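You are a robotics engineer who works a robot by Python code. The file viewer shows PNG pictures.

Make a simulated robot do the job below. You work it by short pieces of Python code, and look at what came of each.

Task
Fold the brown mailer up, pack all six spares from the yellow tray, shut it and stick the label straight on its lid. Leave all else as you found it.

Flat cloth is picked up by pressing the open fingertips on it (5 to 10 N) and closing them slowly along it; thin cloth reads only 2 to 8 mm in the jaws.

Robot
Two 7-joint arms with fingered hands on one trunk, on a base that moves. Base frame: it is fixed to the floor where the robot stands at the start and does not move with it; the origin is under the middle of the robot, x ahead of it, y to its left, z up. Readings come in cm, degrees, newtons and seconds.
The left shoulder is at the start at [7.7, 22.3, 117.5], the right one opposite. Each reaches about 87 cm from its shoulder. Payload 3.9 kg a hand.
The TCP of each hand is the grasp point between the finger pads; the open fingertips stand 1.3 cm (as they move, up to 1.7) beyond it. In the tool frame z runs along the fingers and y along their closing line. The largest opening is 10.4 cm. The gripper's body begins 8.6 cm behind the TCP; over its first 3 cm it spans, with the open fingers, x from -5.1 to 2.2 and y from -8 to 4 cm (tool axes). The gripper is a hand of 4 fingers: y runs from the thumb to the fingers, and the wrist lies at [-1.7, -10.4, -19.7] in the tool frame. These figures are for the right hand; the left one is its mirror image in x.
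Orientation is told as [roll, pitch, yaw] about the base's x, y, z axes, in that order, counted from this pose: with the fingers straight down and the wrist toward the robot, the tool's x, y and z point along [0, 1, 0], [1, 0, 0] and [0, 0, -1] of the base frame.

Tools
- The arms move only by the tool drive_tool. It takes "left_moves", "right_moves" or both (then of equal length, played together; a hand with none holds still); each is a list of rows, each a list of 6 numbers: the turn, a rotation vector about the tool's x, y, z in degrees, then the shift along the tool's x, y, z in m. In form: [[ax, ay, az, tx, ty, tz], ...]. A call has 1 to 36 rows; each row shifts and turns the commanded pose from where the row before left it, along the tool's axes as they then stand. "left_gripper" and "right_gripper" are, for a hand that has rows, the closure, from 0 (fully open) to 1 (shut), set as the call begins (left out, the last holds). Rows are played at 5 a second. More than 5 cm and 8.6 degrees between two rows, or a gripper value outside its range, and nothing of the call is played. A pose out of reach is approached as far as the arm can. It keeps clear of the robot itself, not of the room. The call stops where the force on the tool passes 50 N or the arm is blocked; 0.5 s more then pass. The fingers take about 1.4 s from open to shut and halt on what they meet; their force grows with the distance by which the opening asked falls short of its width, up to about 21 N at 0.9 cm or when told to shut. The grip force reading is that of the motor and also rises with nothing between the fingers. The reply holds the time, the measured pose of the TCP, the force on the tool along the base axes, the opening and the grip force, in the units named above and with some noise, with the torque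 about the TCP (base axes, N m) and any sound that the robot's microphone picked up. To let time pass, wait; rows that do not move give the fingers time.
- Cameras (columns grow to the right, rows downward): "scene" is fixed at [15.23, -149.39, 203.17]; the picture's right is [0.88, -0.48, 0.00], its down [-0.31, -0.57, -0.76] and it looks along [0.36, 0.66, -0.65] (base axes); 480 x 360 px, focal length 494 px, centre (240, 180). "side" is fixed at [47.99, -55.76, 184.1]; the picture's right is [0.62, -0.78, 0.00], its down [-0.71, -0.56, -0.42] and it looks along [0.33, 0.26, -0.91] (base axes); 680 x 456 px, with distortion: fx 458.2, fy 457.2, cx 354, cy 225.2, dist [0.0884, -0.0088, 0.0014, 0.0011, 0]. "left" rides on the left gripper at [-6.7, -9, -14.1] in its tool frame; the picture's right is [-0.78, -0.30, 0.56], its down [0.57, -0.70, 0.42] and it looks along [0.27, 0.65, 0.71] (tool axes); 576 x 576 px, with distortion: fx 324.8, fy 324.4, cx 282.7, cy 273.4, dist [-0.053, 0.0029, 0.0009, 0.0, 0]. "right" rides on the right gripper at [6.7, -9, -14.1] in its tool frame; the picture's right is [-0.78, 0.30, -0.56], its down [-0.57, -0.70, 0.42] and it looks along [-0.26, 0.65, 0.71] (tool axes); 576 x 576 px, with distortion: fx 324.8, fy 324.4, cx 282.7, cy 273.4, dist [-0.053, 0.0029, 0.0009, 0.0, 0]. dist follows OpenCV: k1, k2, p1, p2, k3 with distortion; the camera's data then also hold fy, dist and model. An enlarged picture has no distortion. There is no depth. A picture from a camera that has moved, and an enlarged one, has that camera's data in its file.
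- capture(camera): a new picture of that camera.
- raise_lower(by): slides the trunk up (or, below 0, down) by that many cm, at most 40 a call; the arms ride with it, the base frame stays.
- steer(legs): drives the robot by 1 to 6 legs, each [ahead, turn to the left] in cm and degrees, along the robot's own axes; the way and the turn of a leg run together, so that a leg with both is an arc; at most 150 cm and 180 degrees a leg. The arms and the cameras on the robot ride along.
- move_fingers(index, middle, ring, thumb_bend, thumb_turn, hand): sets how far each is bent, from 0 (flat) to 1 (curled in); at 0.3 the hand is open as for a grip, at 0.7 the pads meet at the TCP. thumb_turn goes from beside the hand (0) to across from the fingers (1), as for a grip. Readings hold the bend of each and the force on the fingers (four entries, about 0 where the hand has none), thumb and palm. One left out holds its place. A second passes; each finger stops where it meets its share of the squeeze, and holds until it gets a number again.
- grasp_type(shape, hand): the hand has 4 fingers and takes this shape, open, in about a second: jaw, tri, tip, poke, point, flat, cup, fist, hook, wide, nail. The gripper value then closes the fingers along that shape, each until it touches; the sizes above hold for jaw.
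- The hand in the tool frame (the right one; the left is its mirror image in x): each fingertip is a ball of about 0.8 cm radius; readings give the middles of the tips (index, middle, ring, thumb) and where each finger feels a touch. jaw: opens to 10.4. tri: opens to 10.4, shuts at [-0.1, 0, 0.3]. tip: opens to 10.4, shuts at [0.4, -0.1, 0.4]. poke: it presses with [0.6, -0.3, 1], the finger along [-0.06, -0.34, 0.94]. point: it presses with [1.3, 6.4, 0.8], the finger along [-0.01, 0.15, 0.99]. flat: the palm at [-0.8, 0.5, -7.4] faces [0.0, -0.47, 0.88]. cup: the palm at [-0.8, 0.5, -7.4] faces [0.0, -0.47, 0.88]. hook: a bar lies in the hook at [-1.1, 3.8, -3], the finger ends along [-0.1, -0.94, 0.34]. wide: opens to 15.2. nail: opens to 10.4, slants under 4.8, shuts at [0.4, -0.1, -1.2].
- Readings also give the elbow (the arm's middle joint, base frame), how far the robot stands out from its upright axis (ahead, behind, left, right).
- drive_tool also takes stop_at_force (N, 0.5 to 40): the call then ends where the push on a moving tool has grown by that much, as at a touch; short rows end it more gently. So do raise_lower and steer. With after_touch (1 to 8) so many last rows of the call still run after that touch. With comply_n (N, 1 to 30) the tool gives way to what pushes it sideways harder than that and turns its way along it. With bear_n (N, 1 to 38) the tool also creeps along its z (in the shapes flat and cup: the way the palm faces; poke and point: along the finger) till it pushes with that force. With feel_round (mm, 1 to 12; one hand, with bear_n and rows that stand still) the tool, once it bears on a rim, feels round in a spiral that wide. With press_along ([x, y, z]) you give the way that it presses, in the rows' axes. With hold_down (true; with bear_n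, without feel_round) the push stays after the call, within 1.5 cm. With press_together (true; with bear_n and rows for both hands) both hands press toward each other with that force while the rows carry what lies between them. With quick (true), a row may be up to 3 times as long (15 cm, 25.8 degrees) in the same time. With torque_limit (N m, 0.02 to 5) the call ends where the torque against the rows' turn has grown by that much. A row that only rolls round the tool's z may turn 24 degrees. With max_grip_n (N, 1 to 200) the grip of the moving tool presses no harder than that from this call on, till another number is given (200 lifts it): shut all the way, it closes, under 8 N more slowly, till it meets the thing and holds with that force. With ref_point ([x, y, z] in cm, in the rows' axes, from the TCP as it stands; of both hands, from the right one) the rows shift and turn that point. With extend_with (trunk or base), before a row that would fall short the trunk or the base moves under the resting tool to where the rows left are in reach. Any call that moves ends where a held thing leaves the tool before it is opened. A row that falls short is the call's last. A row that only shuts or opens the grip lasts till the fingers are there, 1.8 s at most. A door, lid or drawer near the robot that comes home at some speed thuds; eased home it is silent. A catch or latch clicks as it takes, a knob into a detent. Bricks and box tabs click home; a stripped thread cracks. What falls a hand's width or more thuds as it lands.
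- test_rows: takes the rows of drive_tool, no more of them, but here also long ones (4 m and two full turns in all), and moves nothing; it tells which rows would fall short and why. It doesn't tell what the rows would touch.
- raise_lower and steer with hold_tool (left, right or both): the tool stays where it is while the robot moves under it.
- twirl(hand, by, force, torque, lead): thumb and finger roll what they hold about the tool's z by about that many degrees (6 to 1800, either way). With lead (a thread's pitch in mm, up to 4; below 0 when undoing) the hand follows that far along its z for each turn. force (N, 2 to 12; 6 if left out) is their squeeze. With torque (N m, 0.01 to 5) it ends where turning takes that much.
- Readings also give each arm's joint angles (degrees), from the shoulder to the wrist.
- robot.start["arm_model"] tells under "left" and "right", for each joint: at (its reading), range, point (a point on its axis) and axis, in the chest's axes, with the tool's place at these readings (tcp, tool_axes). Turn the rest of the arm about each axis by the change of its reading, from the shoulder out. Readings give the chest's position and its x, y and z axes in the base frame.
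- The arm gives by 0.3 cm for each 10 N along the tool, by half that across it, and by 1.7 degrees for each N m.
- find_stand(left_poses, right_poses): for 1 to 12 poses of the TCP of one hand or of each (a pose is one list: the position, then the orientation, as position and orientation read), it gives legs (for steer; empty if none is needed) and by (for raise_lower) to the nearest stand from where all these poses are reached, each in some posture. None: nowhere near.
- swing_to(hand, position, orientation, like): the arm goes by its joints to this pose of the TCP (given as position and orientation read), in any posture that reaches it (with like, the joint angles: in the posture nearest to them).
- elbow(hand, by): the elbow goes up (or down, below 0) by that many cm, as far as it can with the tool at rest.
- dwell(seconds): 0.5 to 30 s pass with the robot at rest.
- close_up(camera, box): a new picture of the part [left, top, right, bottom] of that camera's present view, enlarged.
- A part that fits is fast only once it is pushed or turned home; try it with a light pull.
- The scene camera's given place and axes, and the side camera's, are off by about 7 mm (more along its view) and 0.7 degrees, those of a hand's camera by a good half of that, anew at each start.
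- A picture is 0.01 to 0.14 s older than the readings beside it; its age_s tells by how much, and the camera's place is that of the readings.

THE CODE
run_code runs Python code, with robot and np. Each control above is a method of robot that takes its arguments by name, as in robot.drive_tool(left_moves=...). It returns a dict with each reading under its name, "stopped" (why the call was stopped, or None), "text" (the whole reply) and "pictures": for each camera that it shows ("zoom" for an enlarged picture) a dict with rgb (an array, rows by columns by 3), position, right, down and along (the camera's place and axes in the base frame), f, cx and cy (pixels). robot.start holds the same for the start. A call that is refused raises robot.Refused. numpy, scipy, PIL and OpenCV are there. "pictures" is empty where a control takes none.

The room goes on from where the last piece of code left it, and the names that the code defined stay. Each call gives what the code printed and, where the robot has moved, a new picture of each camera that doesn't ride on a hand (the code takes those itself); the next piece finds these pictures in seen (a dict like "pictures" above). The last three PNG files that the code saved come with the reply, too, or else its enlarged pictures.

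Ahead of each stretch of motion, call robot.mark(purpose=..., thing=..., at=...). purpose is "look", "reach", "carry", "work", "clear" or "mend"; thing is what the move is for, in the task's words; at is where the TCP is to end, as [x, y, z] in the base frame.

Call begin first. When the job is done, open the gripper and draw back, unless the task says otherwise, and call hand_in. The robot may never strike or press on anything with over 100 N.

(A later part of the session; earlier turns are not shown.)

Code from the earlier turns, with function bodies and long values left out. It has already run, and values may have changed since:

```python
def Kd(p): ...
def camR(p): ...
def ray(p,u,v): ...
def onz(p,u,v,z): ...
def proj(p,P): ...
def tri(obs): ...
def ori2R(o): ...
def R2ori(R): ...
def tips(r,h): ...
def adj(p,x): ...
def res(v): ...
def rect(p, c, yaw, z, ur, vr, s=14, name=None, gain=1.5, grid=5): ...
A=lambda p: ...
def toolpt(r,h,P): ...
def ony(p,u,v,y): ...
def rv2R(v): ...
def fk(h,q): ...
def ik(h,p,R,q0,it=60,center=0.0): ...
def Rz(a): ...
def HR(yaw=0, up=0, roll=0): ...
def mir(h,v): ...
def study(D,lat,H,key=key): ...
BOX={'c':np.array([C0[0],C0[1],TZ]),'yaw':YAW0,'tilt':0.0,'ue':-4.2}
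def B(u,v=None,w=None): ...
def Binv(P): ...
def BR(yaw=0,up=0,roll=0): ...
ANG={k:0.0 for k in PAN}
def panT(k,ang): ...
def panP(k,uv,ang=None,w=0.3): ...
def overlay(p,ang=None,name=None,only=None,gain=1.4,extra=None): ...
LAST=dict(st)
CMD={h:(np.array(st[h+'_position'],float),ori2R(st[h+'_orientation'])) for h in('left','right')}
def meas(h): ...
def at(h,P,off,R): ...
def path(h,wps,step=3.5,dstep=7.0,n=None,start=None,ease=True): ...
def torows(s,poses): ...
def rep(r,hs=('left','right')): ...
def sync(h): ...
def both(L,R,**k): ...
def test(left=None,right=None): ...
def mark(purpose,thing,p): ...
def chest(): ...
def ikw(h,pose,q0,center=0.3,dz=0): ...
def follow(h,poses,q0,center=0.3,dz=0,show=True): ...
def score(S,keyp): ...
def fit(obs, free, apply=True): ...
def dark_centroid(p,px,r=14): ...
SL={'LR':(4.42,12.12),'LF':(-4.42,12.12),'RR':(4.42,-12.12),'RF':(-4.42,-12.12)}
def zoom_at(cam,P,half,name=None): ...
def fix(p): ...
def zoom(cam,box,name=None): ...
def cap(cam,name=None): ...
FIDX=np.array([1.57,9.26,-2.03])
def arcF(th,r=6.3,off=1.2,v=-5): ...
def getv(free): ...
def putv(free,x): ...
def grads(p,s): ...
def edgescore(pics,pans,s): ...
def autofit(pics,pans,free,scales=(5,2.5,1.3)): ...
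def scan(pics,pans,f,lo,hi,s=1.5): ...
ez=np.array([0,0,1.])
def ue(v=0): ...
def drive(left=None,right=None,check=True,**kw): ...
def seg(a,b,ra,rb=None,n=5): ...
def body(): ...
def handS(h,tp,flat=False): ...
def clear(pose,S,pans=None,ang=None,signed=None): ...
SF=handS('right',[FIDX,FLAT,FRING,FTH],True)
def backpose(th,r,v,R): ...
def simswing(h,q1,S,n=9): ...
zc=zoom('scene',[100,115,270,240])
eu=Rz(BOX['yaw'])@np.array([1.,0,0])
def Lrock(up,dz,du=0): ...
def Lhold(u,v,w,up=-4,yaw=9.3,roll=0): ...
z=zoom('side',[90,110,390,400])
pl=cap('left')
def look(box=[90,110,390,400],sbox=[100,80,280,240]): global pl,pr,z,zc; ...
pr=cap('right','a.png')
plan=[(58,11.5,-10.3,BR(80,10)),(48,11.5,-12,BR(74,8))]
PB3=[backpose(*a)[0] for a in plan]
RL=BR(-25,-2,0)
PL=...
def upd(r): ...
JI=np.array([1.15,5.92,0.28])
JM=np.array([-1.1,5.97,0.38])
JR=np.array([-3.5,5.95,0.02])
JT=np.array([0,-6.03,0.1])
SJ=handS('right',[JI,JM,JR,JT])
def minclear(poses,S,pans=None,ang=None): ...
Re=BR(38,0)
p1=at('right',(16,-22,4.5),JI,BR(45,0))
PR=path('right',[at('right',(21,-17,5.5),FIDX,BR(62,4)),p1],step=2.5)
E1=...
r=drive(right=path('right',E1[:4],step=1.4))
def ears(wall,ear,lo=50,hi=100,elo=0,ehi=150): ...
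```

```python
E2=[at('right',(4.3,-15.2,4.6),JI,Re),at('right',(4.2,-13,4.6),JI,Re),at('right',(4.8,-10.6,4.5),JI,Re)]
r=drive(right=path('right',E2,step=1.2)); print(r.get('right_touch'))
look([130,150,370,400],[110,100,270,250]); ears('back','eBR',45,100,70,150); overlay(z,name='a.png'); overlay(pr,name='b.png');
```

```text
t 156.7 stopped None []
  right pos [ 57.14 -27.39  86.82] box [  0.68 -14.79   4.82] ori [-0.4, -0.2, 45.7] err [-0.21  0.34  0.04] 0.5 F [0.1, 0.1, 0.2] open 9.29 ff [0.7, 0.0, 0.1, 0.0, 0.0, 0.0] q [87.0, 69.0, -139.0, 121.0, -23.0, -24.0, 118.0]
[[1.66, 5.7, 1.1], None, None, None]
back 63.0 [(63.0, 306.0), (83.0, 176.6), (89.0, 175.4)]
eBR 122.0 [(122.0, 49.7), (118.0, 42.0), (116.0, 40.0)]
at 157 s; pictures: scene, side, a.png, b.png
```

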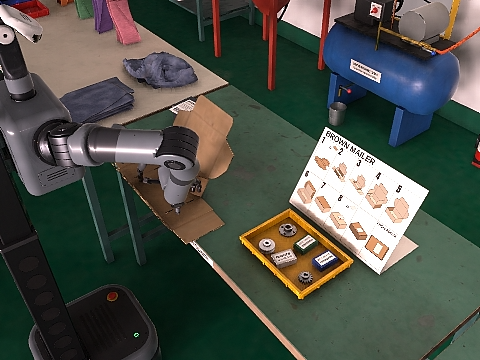

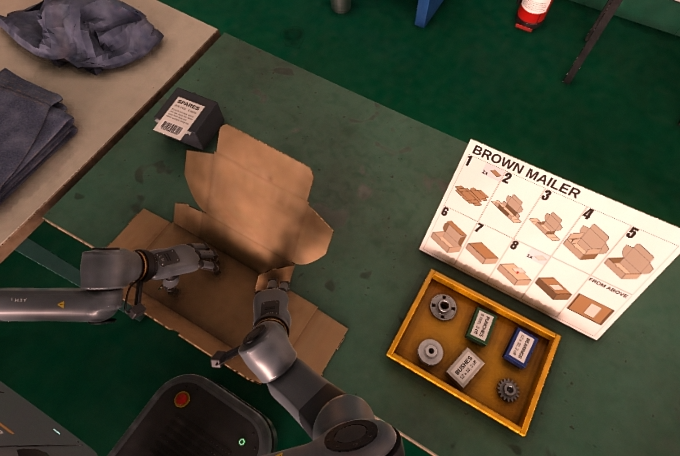

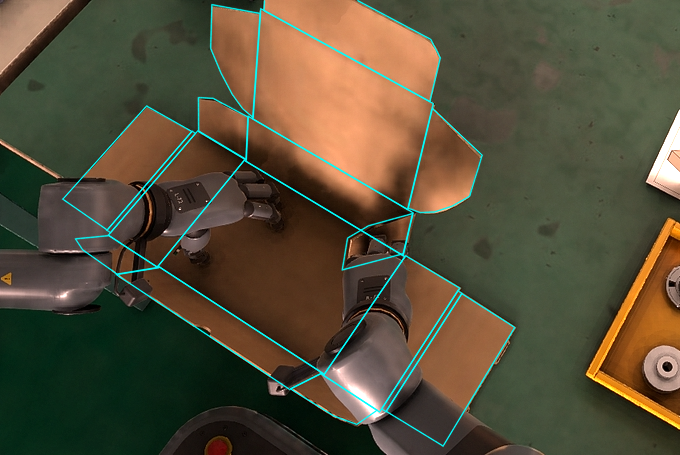

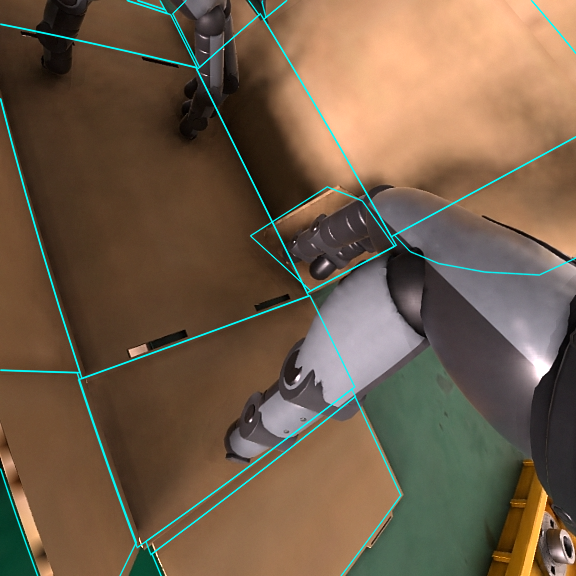

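```python
r=drive(right=[at('right',(5.3,-10.0,4.5),JI,Re),at('right',(5.7,-9.4,4.5),JI,Re)]); print(r.get('right_touch'))
r=upd(robot.dwell(seconds=4)); print(r['right_finger forces'])
look([130,150,370,400],[110,100,270,250]); ears('back','eBR',45,100,100,160); overlay(pr,name='b.png')
Rf=BR(48,0)
F0=[at('right',(4.5,-13,4.8),JI,Re),at('right',(2,-17,6.5),JI,Re),at('right',(-7,-17,11),JI,BR(42,0)),at('right',(-14.5,-15.8,9),JI,BR(46,0)),at('right',(-13.6,-18.3,4.3),JR,Rf)]
F1=[at('right',(-9,-18,4.5),JR,Rf),at('right',(-5,-17.5,4.6),JR,Rf),at('right',(-5.0,-13.3,4.6),JI,Rf),at('right',(-5.6,-10,4.5),JI,Rf)]
test(right=path('right',F0+F1,step=4))
follow('right',F0+F1,LAST['right_joint angles'],center=0.3);
follow('right',F0+F1,[10,50,-50,120,-30,-40,60],center=0.1);
```

```text
t 160.0 stopped None []
  right pos [ 57.97 -26.34  86.83] box [  1.64 -13.86   4.83] ori [-0.4, -0.1, 45.7] err [-0.12  0.08  0.05] 0.4 F [0.3, -0.1, 0.2] open 9.35 ff [0.5, 0.0, 0.0, 0.0, 0.0, 0.1] q [86.0, 68.0, -137.0, 121.0, -18.0, -25.0, 114.0]
[[1.74, 6.6, 0.77], None, None, None]
[0.7, 0.0, 0.0, 0.0, 0.0, 0.0]
back 51.0 [(51.0, 307.6), (97.0, 177.4), (87.0, 169.4)]
eBR 136.0 [(136.0, 54.9), (122.0, 47.3), (114.0, 45.3)]
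right hand would fall short: row 5, 6 (row 5: joint 3, 4 at its end (1 is at the shoulder); short by 0.5 cm and 0.0 degrees; another posture of the arm reaches the last pose; with extend_with the robot looks for a place from which the rows are in reach)
right fingertips at the last pose, as now bent (base frame): [[50.3, -23.3, 86.6], [52.1, -24.7, 86.4], [54.1, -26.0, 86.8], [44.5, -33.9, 86.7]]
[  72.   80. -124.  125.  -11.  -22.   94.] err 0.0 margin 19
[  71.   91. -125.  130.  -14.  -17.   90.] err 0.0 margin 14
[  84.  110. -147.  144.  -24.  -13.   81.] err 0.7 margin 0
[  73.  114. -147.  144.  -56.  -12.  100.] err 0.5 margin 0
[  44.  102. -123.  139.  -61.  -20.  105.] err 0.0 margin 5
[  52.   98. -123.  137.  -48.  -18.   99.] err 0.0 margin 7
[  58.   95. -124.  135.  -37.  -17.   94.] err 0.0 margin 9
[  64.   90. -125.  133.  -27.  -18.   90.] err 0.0 margin 11
[  64.   84. -125.  135.  -22.  -25.   88.] err 0.0 margin 9
[ 19.  77. -63. 131.  22. -36.  43.] err 0.0 margin 13
[ 13.  89. -60. 136.  22. -28.  45.] err 0.0 margin 8
[-40. 117. -14. 142. -24. -12.  95.] err 0.0 margin 2
[-42. 119. -23. 143. -56. -16. 118.] err 0.0 margin 1
[-32.  97. -45. 141. -36. -17.  75.] err 0.0 margin 3
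[ -9.  96. -61. 141. -20. -18.  64.] err 0.0 margin 3
[  8.  94. -72. 140.  -6. -20.  57.] err 0.0 margin 4
[ 21.  91. -79. 138.   4. -23.  52.] err 0.0 margin 6
[ 25.  85. -83. 139.   1. -29.  54.] err 0.0 margin 5
at 165 s; pictures: scene, side, b.png
```

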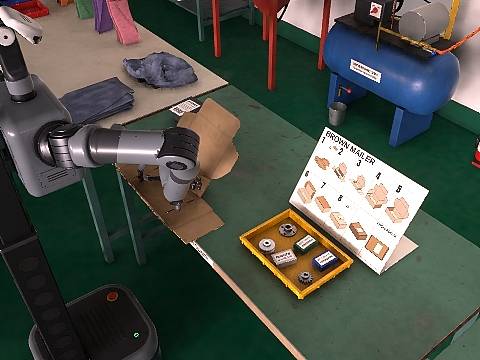

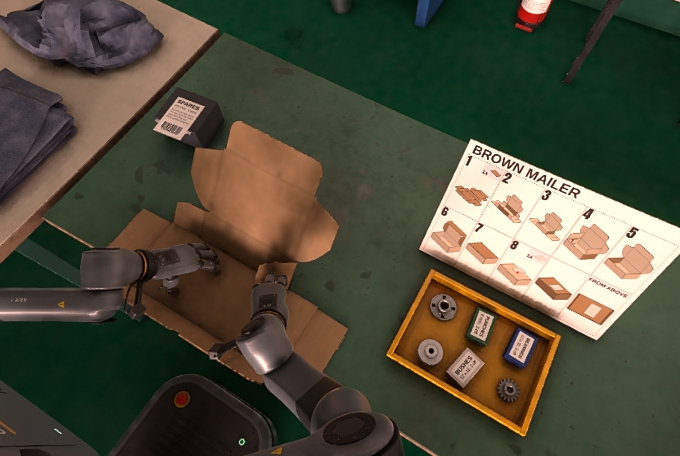

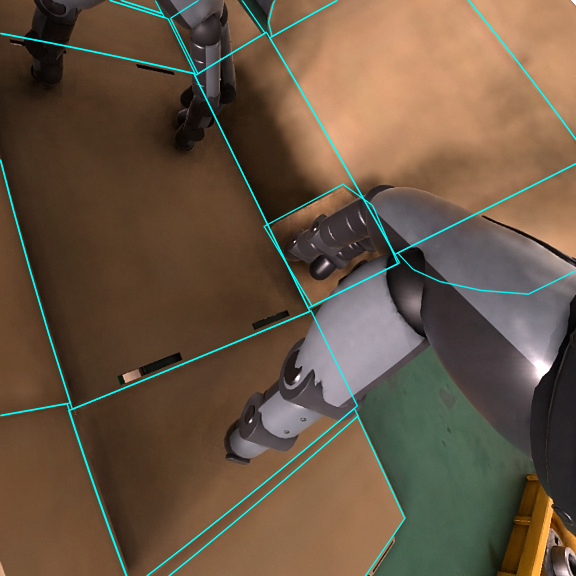

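```python
Rf=BR(50,12)
F0=[at('right',(-7,-17,12),JI,BR(44,4)),at('right',(-14.5,-15.8,9),JI,BR(48,10)),at('right',(-13.6,-18.3,4.3),JR,Rf)]
F1=[at('right',(-9,-18,4.5),JR,Rf),at('right',(-5,-17.5,4.6),JR,Rf),at('right',(-5.0,-13.3,4.6),JI,Rf),at('right',(-5.6,-10,4.5),JI,Rf)]
SD=[at('right',(-7,-31.5,-1.5),JR,BR(80,30)),at('right',(-7,-27,-1.5),JR,BR(80,30)),at('right',(-3,-22,8),JR,BR(85,28)),at('right',(0,-14,13),JM,BR(90,22)),at('right',(0,-7,9),JM,BR(90,10)),at('right',(0,-12.5,4),[-1,0,0],BR(90,0))]
for dz in(0,7):
    print('dz',dz); follow('right',F0+F1+SD,[20,77,-63,131,22,-36,43],center=0.15,dz=dz)
```

```text
dz 0
[ -4. 114. -49. 139. -53.  -5. 121.] err 0.0 margin 5
[   1.  111.  -64.  138. -102.  -14.  157.] err 0.0 margin 6
[   3.  101.  -74.  130. -109.  -18.  154.] err 0.0 margin 14
[  23.   98.  -87.  128. -107.  -14.  158.] err 0.0 margin 14
[  44.   95. -104.  124. -102.  -13.  159.] err 0.0 margin 13
[  54.   90. -110.  121.  -95.  -12.  157.] err 0.0 margin 15
[  49.   86. -110.  124.  -72.  -17.  130.] err 0.0 margin 20
[  60.   67. -147.   75. -130.  -74.  172.] err 5.7 margin 0
[  63.   66. -147.   81. -128.  -68.  172.] err 4.8 margin 0
[  80.   77. -147.  100. -133.  -56.  172.] err 7.3 margin 0
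[  98.   74. -147.  114. -122.  -34.  172.] err 8.8 margin 0
[ 105.   58. -147.  115. -105.  -20.  172.] err 5.6 margin 0
[ 104.   47. -147.  110.  -98.  -14.  172.] err 4.3 margin 0
dz 7
[-13.  94. -50. 135. -18. -13.  68.] err 0.0 margin 9
[-46.  75. -27. 127. -48.   2.  74.] err 0.0 margin 17
[-47.  61. -29. 117. -50.  10.  62.] err 0.0 margin 19
[-34.  66. -35. 115. -49.   7.  70.] err 0.0 margin 29
[-22.  69. -43. 113. -48.   5.  76.] err 0.0 margin 31
[ -9.  71. -52. 111. -47.   2.  82.] err 0.0 margin 33
[ -1.  70. -62. 113. -48.  -5.  85.] err 0.0 margin 31
[ -4.  49. -35.  46. -39.  81.  35.] err 0.0 margin 34
[ -8.  49. -35.  56. -41.  74.  38.] err 0.0 margin 41
[ -8.  60. -32.  80. -45.  66.  55.] err 0.0 margin 49
[  7.  61. -38.  89. -54.  60.  74.] err 0.0 margin 55
[ 18.  59. -50.  94. -71.  49.  94.] err 0.0 margin 50
[ 25.  55. -59.  90. -84.  46. 105.] err 0.0 margin 54
at 165 s; pictures: none, as the robot has not moved
```

```python
Pq=[at('right',(4.5,-13,4.8),JI,Re),at('right',(3,-18.5,5.5),JI,Re)]
mark('clear','brown mailer ear',Pq[-1][0]+ez*7)
r=drive(right=path('right',Pq,step=2.2))
pL=meas('left')
r=upd(robot.raise_lower(by=7,hold_tool='left')); sync('right'); rep(r); print(r['chest position'],meas('left')[0]-pL[0])
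look([130,150,370,400],[110,100,270,250]); ears('back','eBR',40,80,40,120); overlay(z,name='a.png'); overlay(pr,name='b.png')
q1,e,m=ikw('right',F0[1],[-30,70,-35,120,-48,2,74],center=0.05); print(q1.round(0),e,m); simswing('right',q1,SJ)
test(right=path('right',F0[1:]+F1,step=4));
```

```text
t 167.3 stopped None []
  right pos [ 56.46 -35.7   87.66] box [ -1.09 -22.94   5.66] ori [-0.4, -0.2, 45.7] err [-0.15  0.1  -0.12] 0.5 F [-0.2, 1.1, 0.1] open 9.57 ff [0.1, 0.0, 0.0, 0.0, 0.0, 0.0] q [72.0, 90.0, -126.0, 124.0, -25.0, -13.0, 101.0]
t 169.1 stopped None []
  left pos [53.44 -7.03 83.63] box [-0.31  5.88  1.63] ori [0.3, 0.7, -17.0] err [ 0.01 -0.09  0.73] 1.3 F [-3.5, 1.4, 17.2] open 7.69 ff [0.1, 16.3, 0.0, 0.1, 0.0, 0.0] q [-0.0, 35.0, -55.0, 110.0, -5.0, -52.0, 43.0]
  right pos [ 56.41 -35.76  94.73] box [ -1.15 -22.99  12.73] ori [-0.4, -0.2, 45.7] err [0. 0. 0.] 0.0 F [-1.0, -0.5, 0.2] open 9.57 ff [0.1, 0.0, 0.0, 0.0, 0.0, 0.0] q [73.0, 90.0, -128.0, 124.0, -25.0, -13.0, 101.0]
[13.4, -18.8, 134.17] [0.02 0.01 0.  ]
back 51.0 [(51.0, 350.1), (70.0, 163.9), (75.0, 163.0)]
eBR 79.0 [(79.0, 69.9), (76.0, 65.1), (71.0, 58.2)]
[-46.  75. -27. 126. -48.   2.  73.] 0.00028861202584877705 17.51326973633043
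tcp [ -1.1  -22.92  12.61] tip [  4.28 -20.1   12.25] low 11.4 eBR (4.88, 30) elbow [-23.22 -49.7   56.93]
tcp [ -4.06 -19.62  10.86] tip [  1.   -16.26  10.57] low 9.7 eBR (3.87, 40) elbow [-23.68 -50.12  53.91]
tcp [ -6.84 -16.74   9.76] tip [ -2.03 -13.01   9.68] low 8.4 eFR (2.6, 60) elbow [-25.05 -50.52  50.91]
tcp [ -9.22 -14.57   9.22] tip [ -4.59 -10.62   9.42] low 7.6 eFR (1.37, 60) elbow [-27.32 -50.83  48.2 ]
tcp [-11.13 -13.36   9.04] tip [-6.58 -9.35  9.52] low 7.1 eFR (2.33, 60) elbow [-30.4  -50.99  46.06]
tcp [-12.65 -13.32   8.97] tip [-8.1  -9.36  9.69] low 6.8 front (2.45, 30) elbow [-34.13 -50.94  44.7 ]
tcp [-14.01 -14.59   8.83] tip [ -9.39 -10.73   9.69] low 6.5 front (1.83, 30) elbow [-38.29 -50.63  44.32]
tcp [-15.54 -17.17   8.56] tip [-10.83 -13.41   9.41] low 6.3 front (1.44, 30) elbow [-42.58 -50.04  45.05]
tcp [-17.58 -20.94   8.25] tip [-12.78 -17.26   8.91] low 6.3 eFR (1.29, 40) elbow [-46.68 -49.14  46.93]
every row is in reach
right fingertips at the last pose, as now bent (base frame): [[50.2, -23.6, 86.5], [52.2, -24.6, 86.5], [54.2, -26.0, 86.8], [44.9, -34.0, 84.3]]
at 171 s; pictures: scene, side, a.png, b.png
```

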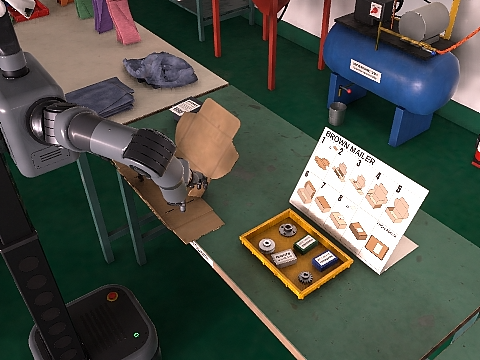

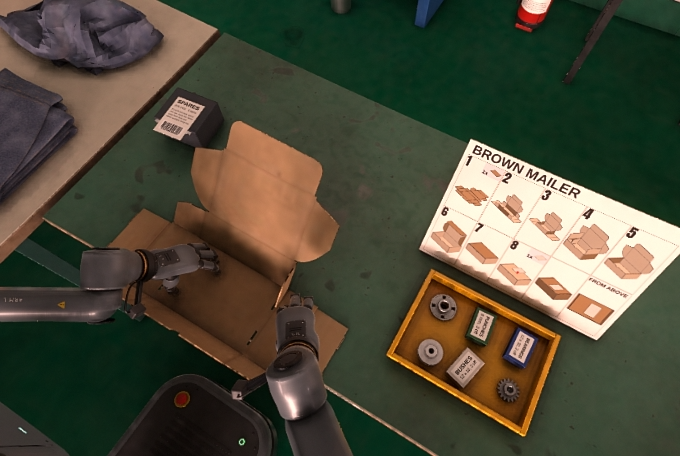

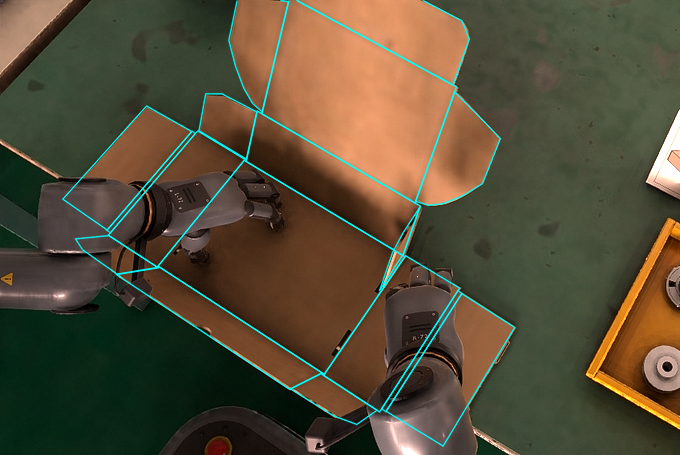

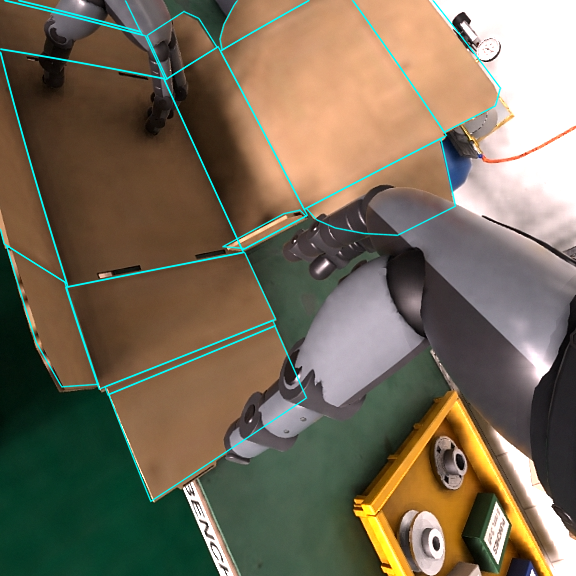

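```python
pre=at('right',(-15,-16.5,11.5),JI,BR(49,11))
q1,e,m=ikw('right',pre,[-30,70,-35,120,-48,2,74],center=0.05); print(q1.round(0),e,m)
mark('reach','brown mailer ear',F0[-1])
r=upd(robot.swing_to(hand='right',position=pre[0].tolist(),orientation=R2ori(pre[1]).tolist(),like=q1.tolist())); CMD['right']=pre; rep(r,('right',))
PR=path('right',[at('right',(-14.2,-18.6,6.5),JR,Rf),at('right',(-13.2,-18.3,4.4),JR,Rf)],step=2.5)
print(minclear(PR,SJ))
r=drive(right=PR)
mark('work','brown mailer ear',F1[-1])
r=drive(right=path('right',F1[:2],step=1.3)); print(r.get('right_touch'))
look([130,170,370,420],[110,100,270,250]); ears('front','eFR',55,110,20,100); overlay(z,name='a.png'); overlay(pr,name='b.png');
```

```text
[-55.  75. -17. 130. -47.   6.  71.] 0.000622498897656014 11.048848985230642
t 175.8 stopped None []
  right pos [ 39.55 -36.59  92.73] box [-17.97 -21.59  10.73] ori [0.1, -10.9, 56.7] err [-0.    0.09  0.08] 0.2 F [0.1, -0.1, 0.1] open 9.57 ff [0.1, 0.0, 0.0, 0.1, 0.1, 0.0] q [-54.0, 75.0, -18.0, 130.0, -45.0, 6.0, 70.0]
[('eFR', 3.26, 50, 7.5), ('eFR', 2.14, 50, 5.7), ('eFR', 1.59, 50, 3.8), ('eFR', 1.44, 49, 2.0), ('eFR', 0.96, 48, 1.0)]
t 177.4 stopped None []
  right pos [ 37.72 -35.84  85.21] box [-19.69 -20.61   3.21] ori [0.0, -12.1, 57.6] err [-0.05 -0.1   0.03] 0.1 F [0.0, -0.3, -0.9] open 9.57 ff [0.0, 0.0, 0.0, 0.1, 0.1, 0.0] q [-46.0, 61.0, -29.0, 117.0, -49.0, 10.0, 61.0]
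t 179.7 stopped None []
  right pos [ 45.75 -33.86  85.39] box [-11.47 -19.7    3.39] ori [0.0, -12.0, 57.6] err [-0.04  0.    0.01] 0.0 F [-2.1, -0.7, -1.1] open 9.56 ff [0.0, 0.4, 1.2, 0.0, 0.0, 0.0] q [-23.0, 69.0, -43.0, 113.0, -45.0, 4.0, 73.0]
[None, [-1.27, 7.46, -1.04], [-4.0, 6.65, -0.14], None]
front 96.0 [(96.0, 136.9), (94.0, 133.9), (67.0, 123.2)]
eFR 42.0 [(42.0, 41.3), (40.0, 41.0), (45.0, 33.3)]
at 180 s; pictures: scene, side, a.png, b.png
```

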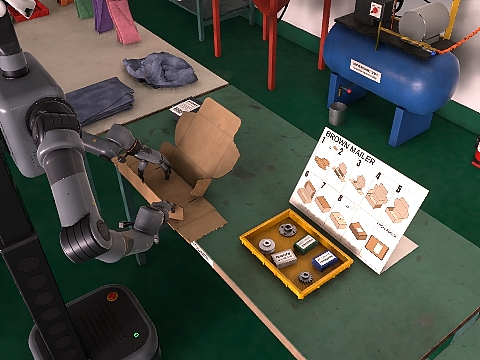

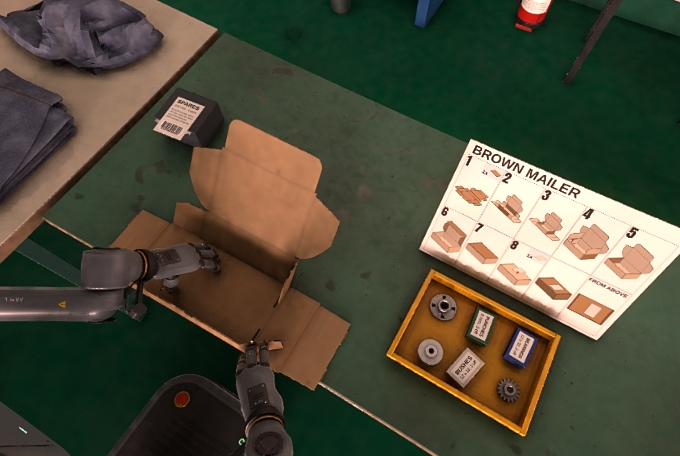

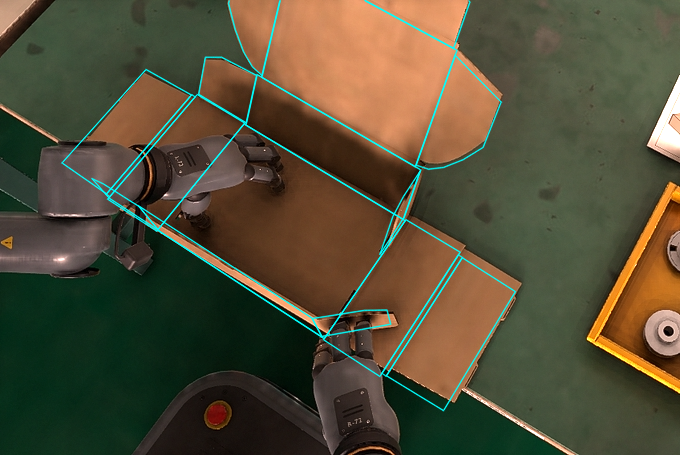

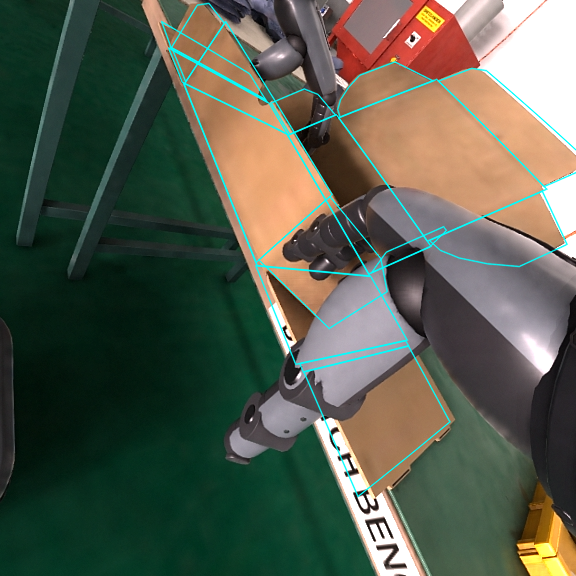

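```python
FLATP=['iR','iL','sR','sL','base']
BOX['yaw']=9.3; BOX['c']=BOX['c']+eu*0.2
autofit([z,zc,pl],FLATP+['eBL','wL','lid','flap','wR'],['x','y','yaw','back']); ears('front','eFR',75,110,20,100)
Rf=BR(48,12)
F2=[at('right',(-3.6,-16.5,4.6),JR,Rf),at('right',(-4.6,-12.6,4.6),JI,Rf),at('right',(-5.2,-10.6,4.5),JI,Rf),at('right',(-5.9,-9.4,4.5),JI,Rf)]
print(Binv(tips(LAST,'right')),[Binv(p[0]+p[1]@JI) for p in F2],[Binv(p[0]+p[1]@JT) for p in F2],minclear(F2,SJ,['eBR','base','sR']))
r=drive(right=path('right',F2,step=1.2)); print(r.get('right_touch'))
look([130,170,370,420],[110,100,270,250]); autofit([z,zc,pl],FLATP+['eBL','wL','lid','flap','wR'],['x','y','yaw']); ears('front','eFR',45,100,90,150); overlay(z,name='a.png'); overlay(pr,name='b.png');
```

```text
{'x': 54.93, 'y': -13.06, 'yaw': 9.31, 'back': 50.83} 653.0
front 93.0 [(93.0, 168.9), (88.0, 140.0), (82.0, 87.5)]
eFR 36.0 [(36.0, 53.8), (26.0, 27.9), (23.0, 27.8)]
[[ -9.46 -13.95   4.27]
 [ -7.73 -15.42   4.25]
 [ -5.98 -17.09   4.55]
 [-16.31 -23.4    2.06]] [array([ -7.04, -13.37,   4.34]), array([ -4.6, -12.6,   4.6]), array([ -5.2, -10.6,   4.5]), array([-5.9, -9.4,  4.5])] [array([-14.03, -22.85,   2.03]), array([-11.59, -22.08,   2.29]), array([-12.19, -20.08,   2.19]), array([-12.89, -18.88,   2.19])] [('sR', 3.1, 40, 1.2), ('sR', 3.01, 60, 1.4), ('sR', 3.22, 60, 1.3), ('base', 3.26, 40, 1.3)]
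t 184.4 stopped None []
  right pos [ 48.6  -29.21  85.36] box [ -8.86 -14.91   3.36] ori [0.2, -12.0, 56.4] err [ 0.16 -0.37 -0.18] 0.9 F [-2.1, -9.3, -2.2] open 9.72 ff [1.0, 7.8, 0.0, 0.0, 0.0, 0.0] q [-3.0, 70.0, -61.0, 113.0, -43.0, -6.0, 80.0]
[[0.92, 6.92, 0.6], [-1.05, 7.37, -1.03], None, None]
{'x': 57.05, 'y': -13.55, 'yaw': 10.63} 270.8
front 100.0 [(95.0, 106.1), (60.0, 102.6), (50.0, 91.1)]
eFR 92.0 [(92.0, 34.3), (129.0, 33.2), (97.0, 29.8)]
at 185 s; pictures: scene, side, a.png, b.png
```

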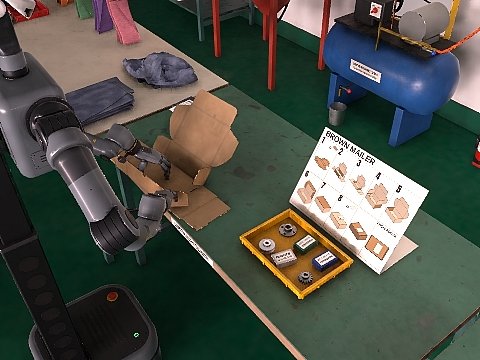

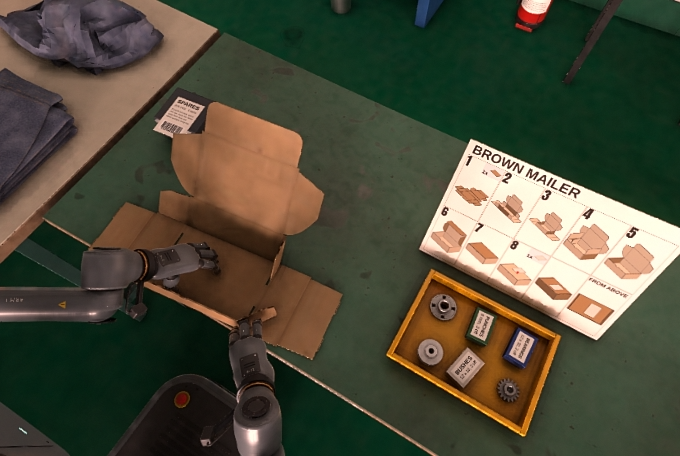

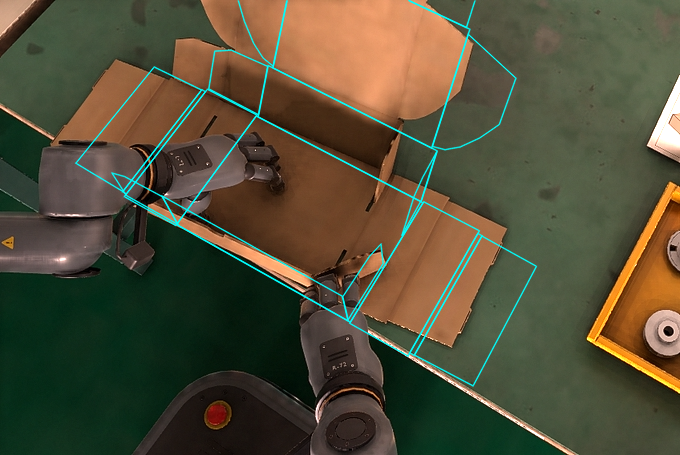

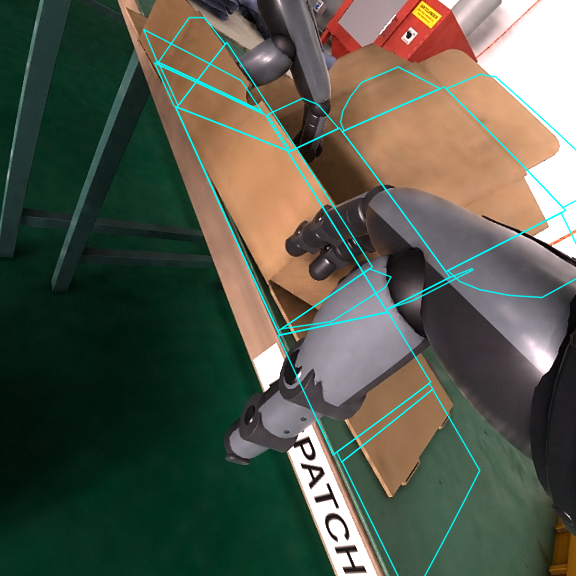

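```python
def slots(p,px):
    fit([(p,'base',SL[k],dark_centroid(p,q,r=9)) for k,q in px.items()],['x','y','yaw'])
fit([(z,'iR',(7.85,-29),(506,228)),(z,'iR',(-7.85,-29),(455,347)),(z,'iL',(7.85,29),(116,59))],['x','y','yaw'])
look([110,140,370,400],[100,80,270,240])
autofit([z,zc,pl],FLATP+['eBL','wL','lid','flap','wR'],['x','y','yaw','back']); ears('front','eFR',75,110,20,100); overlay(z,name='a.png'); overlay(pl,name='b.png')
print(ue(-25),ue(0),ue(25)); print(Binv(tips(LAST,'right')),Binv(tips(LAST,'left')),LAST['left_finger forces'],LAST['left_ft_force'],LAST.get('left_touch'))
za=zoom_at('side',B(-6,-15,3),40,'c.png')
```

```text
{'x': 56.75, 'y': -8.9, 'yaw': 14.79} res [ 2. -0. -2. -0. -0.  1.]
{'x': 56.79, 'y': -8.68, 'yaw': 14.37, 'back': 51.25} 662.7
front 92.0 [(92.0, 149.9), (85.0, 98.9), (109.0, 72.0)]
eFR 50.0 [(50.0, 46.9), (47.0, 44.4), (53.0, 43.3)]
-10.355229552493553 -7.8711037592928195 -5.386977966092087
[[ -9.34 -12.83   4.54]
 [ -7.87 -14.76   4.18]
 [ -6.33 -16.56   4.53]
 [-17.37 -21.76   2.03]] [[ 0.83 -0.88  1.21]
 [ 1.71  1.18  1.26]
 [ 3.18  2.91  1.62]
 [-6.86  4.94  1.48]] [0.1, 15.0, 0.0, 0.1, 0.0, 0.0] [-1.6, 4.8, 15.5] [None, [0.78, 4.43, 1.16], None, None]
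at 189 s; pictures: a.png, b.png, c.png
```

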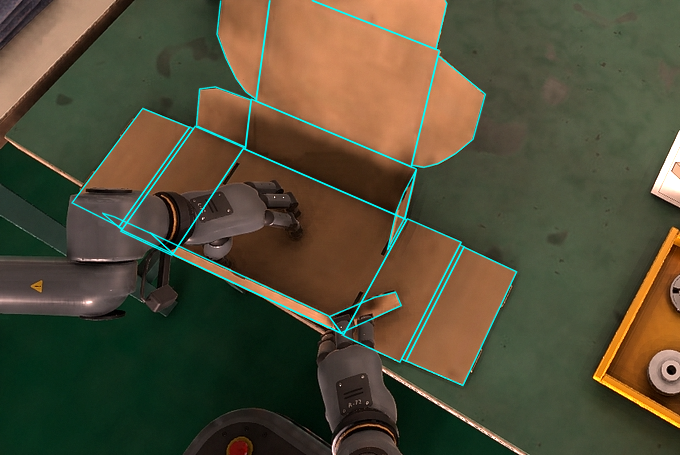

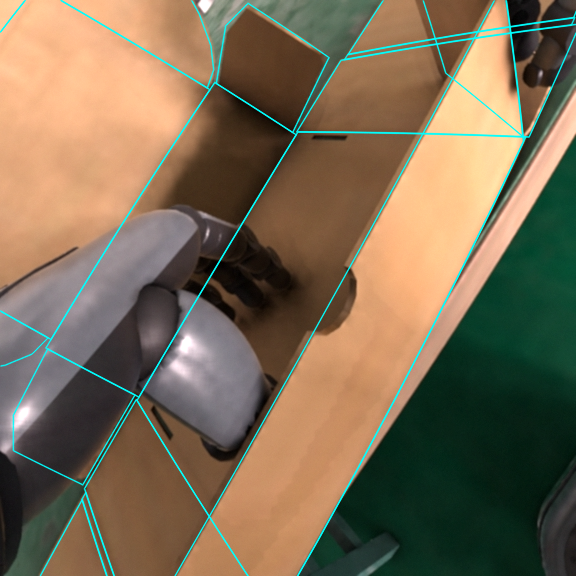

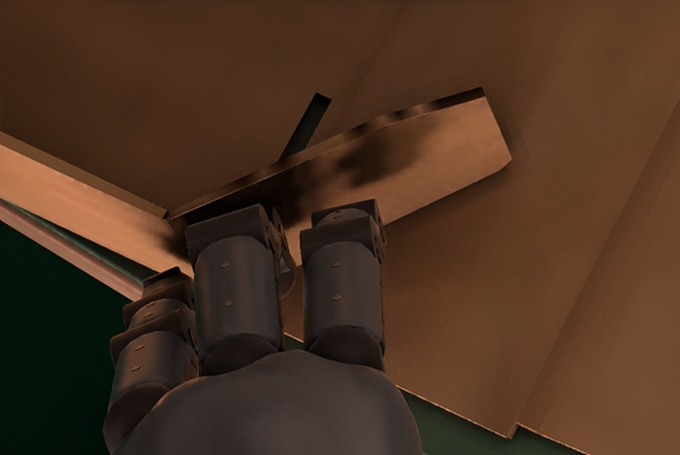

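```python
sync('right'); Rf=BR(46,12)
G0=[at('right',(-10.2,-13.9,4.5),JI,BR(43,12)),at('right',(-8.2,-16.6,4.4),JI,BR(44,12)),at('right',(-5.8,-18.3,4.3),JI,Rf)]
G1=[at('right',(-4.5,-17.3,4.3),JI,Rf),at('right',(-3.7,-15.8,4.3),JI,Rf),at('right',(-3.2,-13.9,4.3),JI,Rf)]
G2=[at('right',(-3.8,-11.2,4.3),JI,Rf),at('right',(-5.0,-9.3,4.3),JI,Rf)]
print(minclear(G0+G1+G2,SJ,['eBR','sR','base']))
SLj=handS('left',LAST['left_fingertips'])
def handgap(pa,Sa,pb,Sb):
    A_=pa[0]+Sa[:,:3]@pa[1].T; B_=pb[0]+Sb[:,:3]@pb[1].T
    D=np.linalg.norm(A_[:,None]-B_[None],axis=2)-Sa[:,3][:,None]-Sb[:,3][None]; return round(float(D.min()),1),np.unravel_index(D.argmin(),D.shape)
print(handgap(G2[-1],SJ,meas('left'),SLj))
mark('mend','brown mailer ear',G2[-1])
r=drive(right=path('right',G0,step=1.8)+path('right',G1,step=1.0,start=G0[-1]),stop_at_force=5); print(r.get('right_touch'))
look([110,170,370,420],[100,80,270,240]); autofit([z,zc,pl],FLATP+['eBL','wL','lid','flap','wR'],['x','y','yaw']); ears('front','eFR',55,100,50,120); overlay(z,name='a.png'); overlay(pr,name='b.png');
```

```text
[('sR', 3.26, 40, 1.3), ('sR', 3.16, 40, 1.2), ('sR', 3.06, 40, 1.1), ('sR', 3.06, 40, 1.1), ('sR', 3.06, 40, 1.1), ('sR', 2.66, 60, 1.1), ('eBR', 2.1, 50, 1.1), ('base', 3.06, 40, 1.1)]
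(8.4, (np.int64(30), np.int64(25)))
t 195.7 stopped None []
  right pos [ 55.03 -28.08  85.52] box [ -6.52 -18.36   3.52] ori [-0.1, -12.1, 61.4] err [-0.22  0.51  0.18] 1.0 F [0.4, 0.1, 1.2] open 9.41 ff [0.8, 0.1, 0.1, 0.1, 0.0, 0.0] q [14.0, 68.0, -68.0, 103.0, -48.0, 3.0, 92.0]
[[1.69, 6.5, 0.82], None, None, None]
{'x': 56.76, 'y': -8.67, 'yaw': 14.43} 636.1
front 85.0 [(85.0, 139.4), (60.0, 110.5), (73.0, 87.3)]
eFR 96.0 [(96.0, 49.0), (83.0, 33.4), (79.0, 32.6)]
at 196 s; pictures: scene, side, a.png, b.png
```

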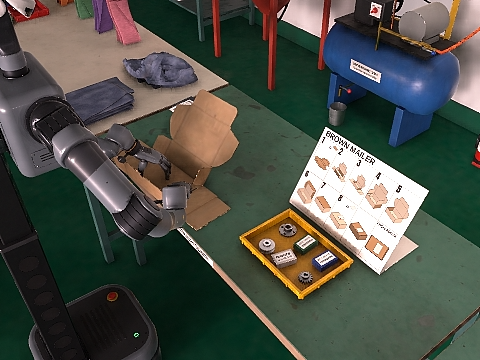

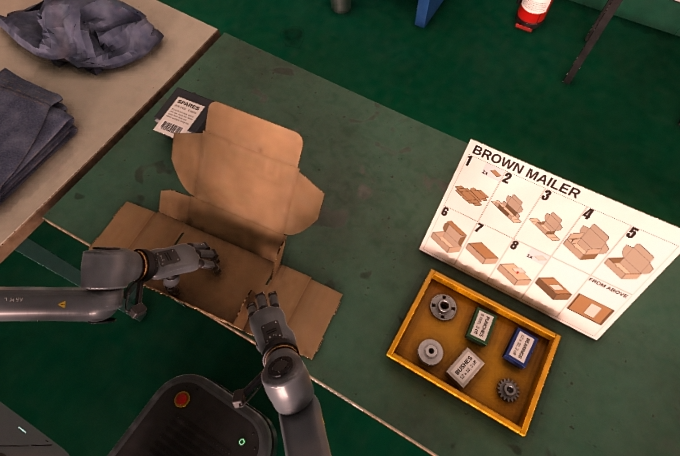

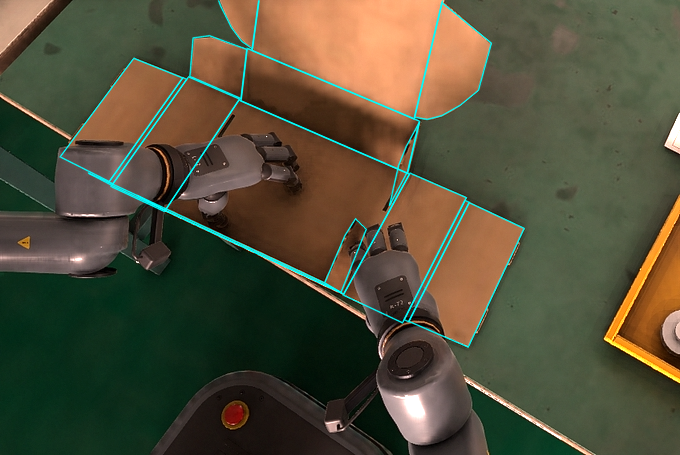

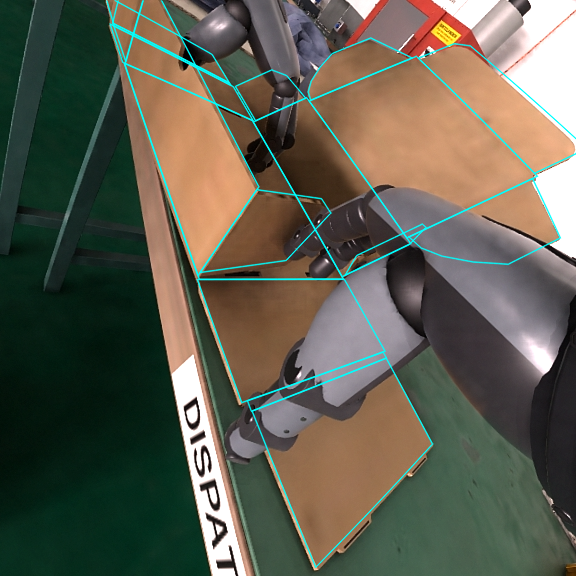

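```python
mark('work','brown mailer ear',G2[-1])
G2=[at('right',(-3.4,-11.6,4.1),JI,Rf),at('right',(-4.2,-9.8,3.8),JI,Rf),at('right',(-5.0,-8.9,3.7),JI,Rf)]
r=drive(right=path('right',G2,step=1.1)); print(r.get('right_touch'))
r=upd(robot.dwell(seconds=3)); print(r['right_finger forces'])
look([110,170,370,420],[100,80,270,240]); ears('front','eFR',45,100,100,150); overlay(z,name='a.png'); overlay(pr,name='b.png');
```

```text
t 198.2 stopped None []
  right pos [ 51.87 -23.81  85.03] box [ -8.51 -13.44   3.03] ori [-0.2, -12.1, 61.2] err [-0.38  0.38  0.29] 0.8 F [0.4, -0.5, 0.0] open 9.32 ff [0.7, 0.0, 0.1, 0.1, 0.0, 0.0] q [22.0, 65.0, -82.0, 106.0, -47.0, -8.0, 93.0]
[[1.75, 4.78, 0.68], None, None, None]
[0.6, 0.0, 0.0, 0.0, 0.0, 0.1]
front 74.0 [(74.0, 136.6), (84.0, 84.2), (48.0, 82.7)]
eFR 147.0 [(147.0, 50.4), (105.0, 39.2), (120.0, 37.4)]
at 202 s; pictures: scene, side, a.png, b.png
```

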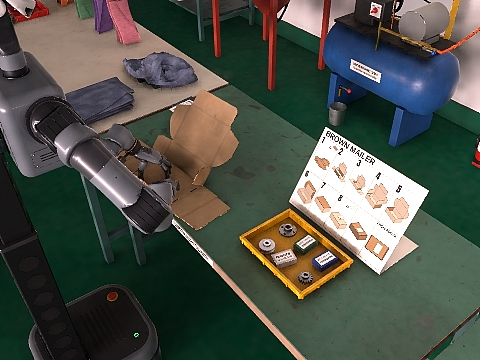

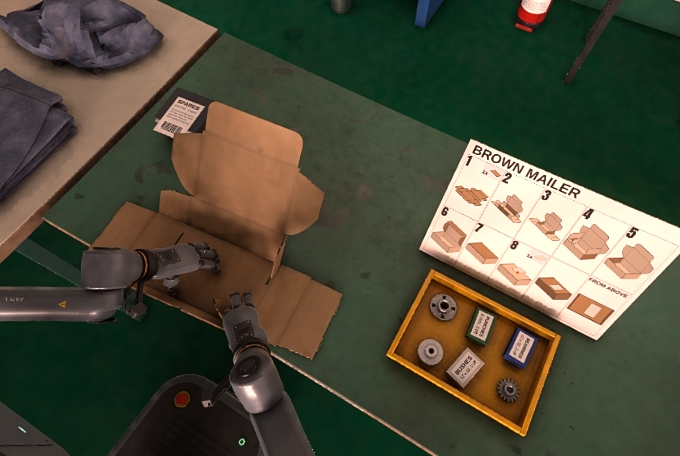

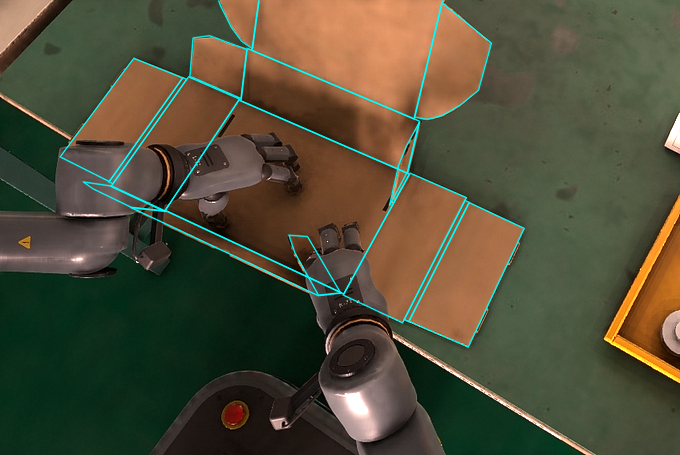

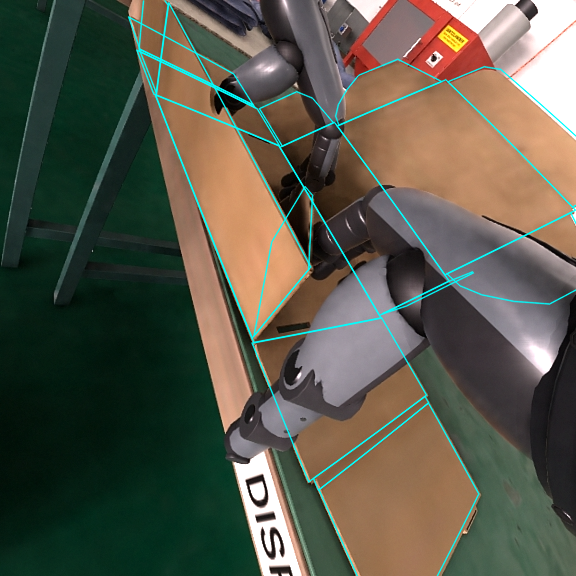

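```python
ANG.update(eFR=86,front=74)
SJL=handS('left',[mir('left',t) for t in(JI,JM,JR,JT)])
S25R=handS('right',[[1.07,4.73,.41],[-1.05,4.69,.42],[-3.37,4.75,0],[0.06,-4.9,.27]])
sync('right'); RH=BR(25,0.5)
Rw=[at('right',(-3.8,-9.8,7.5),JI,BR(45,10)),at('right',(-2.2,-9.3,12.5),JI,BR(40,5)),(B(-1.5,-8,12),BR(32,2)),(B(0,-5.5,9),RH),(B(0,-5.5,2.4),RH)]
Le=BR(-38,0)
pL=CMD['left']
Lw=[(pL[0]+ez*2,pL[1]),(B(-1,5,11.5),BR(-32,0)),(B(2,14,13),BR(-36,0)),at('left',(14.5,20.3,12),JI,Le),at('left',(15.3,19.3,4.3),JI,Le)]
PL=path('left',Lw); PR=path('right',Rw,step=2.6)
PL=[pL]*3+PL; n=max(len(PL),len(PR)); PR=path('right',Rw,n=n); PL+= [PL[-1]]*(n-len(PL))
print(n); print(minclear(PL,SJL)); print(minclear(PR,S25R,['front','eFR','eBR','back','lid','wR'])); print([handgap(a,SJL,b,S25R)[0] for a,b in zip(PL,PR)])
test(left=PL,right=PR);
```

```text
17
[('base', -0.84, 40, -0.5), ('base', -0.84, 40, -0.5), ('base', -0.84, 40, -0.5), ('front', 0.23, 60, 1.2), ('front', 1.51, 60, 4.9), ('front', 3.27, 60, 8.4), ('front', 4.92, 60, 10.4), ('front', 6.12, 60, 11.1), ('lid', 7.37, 50, 11.6), ('wL', 6.6, 50, 11.8), ('wL', 5.16, 50, 11.7), ('wL', 3.85, 50, 11.6), ('wL', 3.29, 40, 11.4), ('wL', 2.84, 30, 11.1), ('wL', 2.17, 30, 9.5), ('eBL', 1.78, 30, 5.7), ('eBL', 1.26, 28, 3.4)]
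[('eFR', -1.04, 47, 1.7), ('eFR', -0.55, 50, 3.4), ('eFR', -0.18, 40, 5.1), ('eFR', 0.29, 40, 7.3), ('eFR', 2.14, 40, 9.5), ('eFR', 3.18, 40, 10.7), ('eFR', 3.56, 40, 10.8), ('eFR', 2.85, 60, 10.8), ('eFR', 2.09, 60, 10.8), ('eFR', 2.36, 60, 10.7), ('eFR', 3.08, 60, 10.4), ('eFR', 3.95, 60, 9.0), ('eFR', 4.44, 60, 7.4), ('eFR', 4.41, 60, 5.9), ('front', 4.2, 60, 4.2), ('back', 3.23, 50, 2.3), ('back', 2.53, 50, 1.2)]
[9.0, 9.1, 9.1, 8.9, 8.9, 9.6, 10.1, 10.9, 12.4, 13.9, 16.1, 18.7, 21.5, 23.2, 23.3, 23.0, 22.6]
every row is in reach
left fingertips at the last pose, as now bent (base frame): [[65.6, 14.3, 86.1], [66.5, 16.4, 86.1], [67.4, 18.5, 86.5], [57.3, 19.1, 86.2]]
right fingertips at the last pose, as now bent (base frame): [[62.0, -9.2, 84.0], [63.5, -10.9, 83.9], [65.0, -12.9, 84.2], [53.6, -17.7, 84.1]]
at 204 s; pictures: scene, side
```

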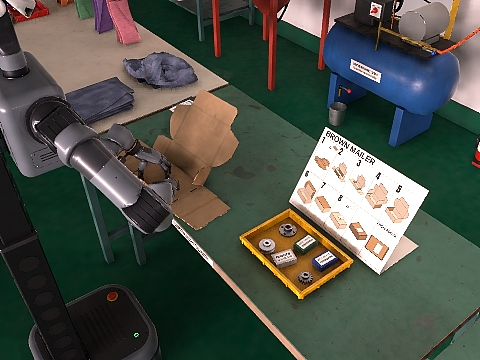

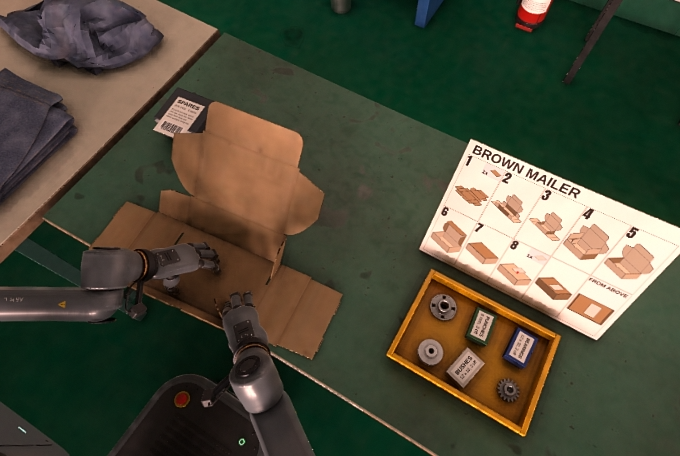

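```python
mark('reach','brown mailer ear',Lw[-1])
r=drive(left=PL[:7],right=PR[:7],quiet=True); print(r['stopped'])
if not r['stopped']:
    r=drive(left=PL[7:],right=PR[7:],lg=0.0,rg=0.25)
    print(Binv(tips(r,'right')))
    dz=meas('right')[0][2]-82-2.4
    r=drive(right=[(B(0,-5.5,1.5-dz),RH),(B(0,-5.5,0.85-dz),RH),(B(0,-5.5,0.85-dz),RH)]); print(r.get('right_touch'))
look([110,120,370,400],[100,80,270,240]); autofit([z,zc,pl,pr],FLATP+['eBL','wL','lid','flap','wR'],['x','y','yaw','back']); ears('front','eFR',45,100,60,110); overlay(z,name='a.png'); overlay(pl,name='b.png');
```

```text
None
t 210.0 stopped None []
  left pos [61.72 17.29 86.5 ] box [11.27 23.91  4.5 ] ori [0.0, 0.4, -23.3] err [-0.09  0.04 -0.08] 0.5 F [0.2, 0.5, -0.5] open 10.3 ff [0.0, 0.0, 0.0, 0.1, 0.0, 0.0] q [9.0, 61.0, -40.0, 101.0, 52.0, -34.0, 4.0]
  right pos [ 58.23 -13.86  84.13] box [ 0.13 -5.39  2.13] ori [-0.1, -0.5, 39.8] err [ 0.1   0.14 -0.27] 0.4 F [0.1, -0.4, -0.9] open 7.79 ff [0.1, 0.0, 0.0, 0.1, 0.1, 0.1] q [57.0, 42.0, -110.0, 102.0, -2.0, -41.0, 96.0]
[[ 3.78 -2.4   1.8 ]
 [ 4.77 -4.41  1.77]
 [ 5.83 -6.45  2.07]
 [-4.12 -7.37  1.79]]
t 210.8 stopped None []
  right pos [ 58.33 -13.77  83.43] box [ 0.25 -5.33  1.43] ori [-0.3, -0.7, 39.6] err [0.2  0.23 0.31] 0.4 F [1.7, -1.0, 12.9] open 7.72 ff [0.0, 5.4, 0.0, 0.0, 7.4, 0.0] q [56.0, 41.0, -109.0, 100.0, -2.0, -41.0, 96.0]
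[None, [-1.05, 4.62, 1.15], None, [0.37, -5.35, 1.07]]
{'x': 56.75, 'y': -8.52, 'yaw': 14.37, 'back': 50.49} 697.3
front 72.0 [(72.0, 121.0), (60.0, 114.8), (84.0, 69.5)]
eFR 84.0 [(84.0, 48.8), (107.0, 25.9), (71.0, 19.9)]
at 211 s; pictures: scene, side, a.png, b.png
```

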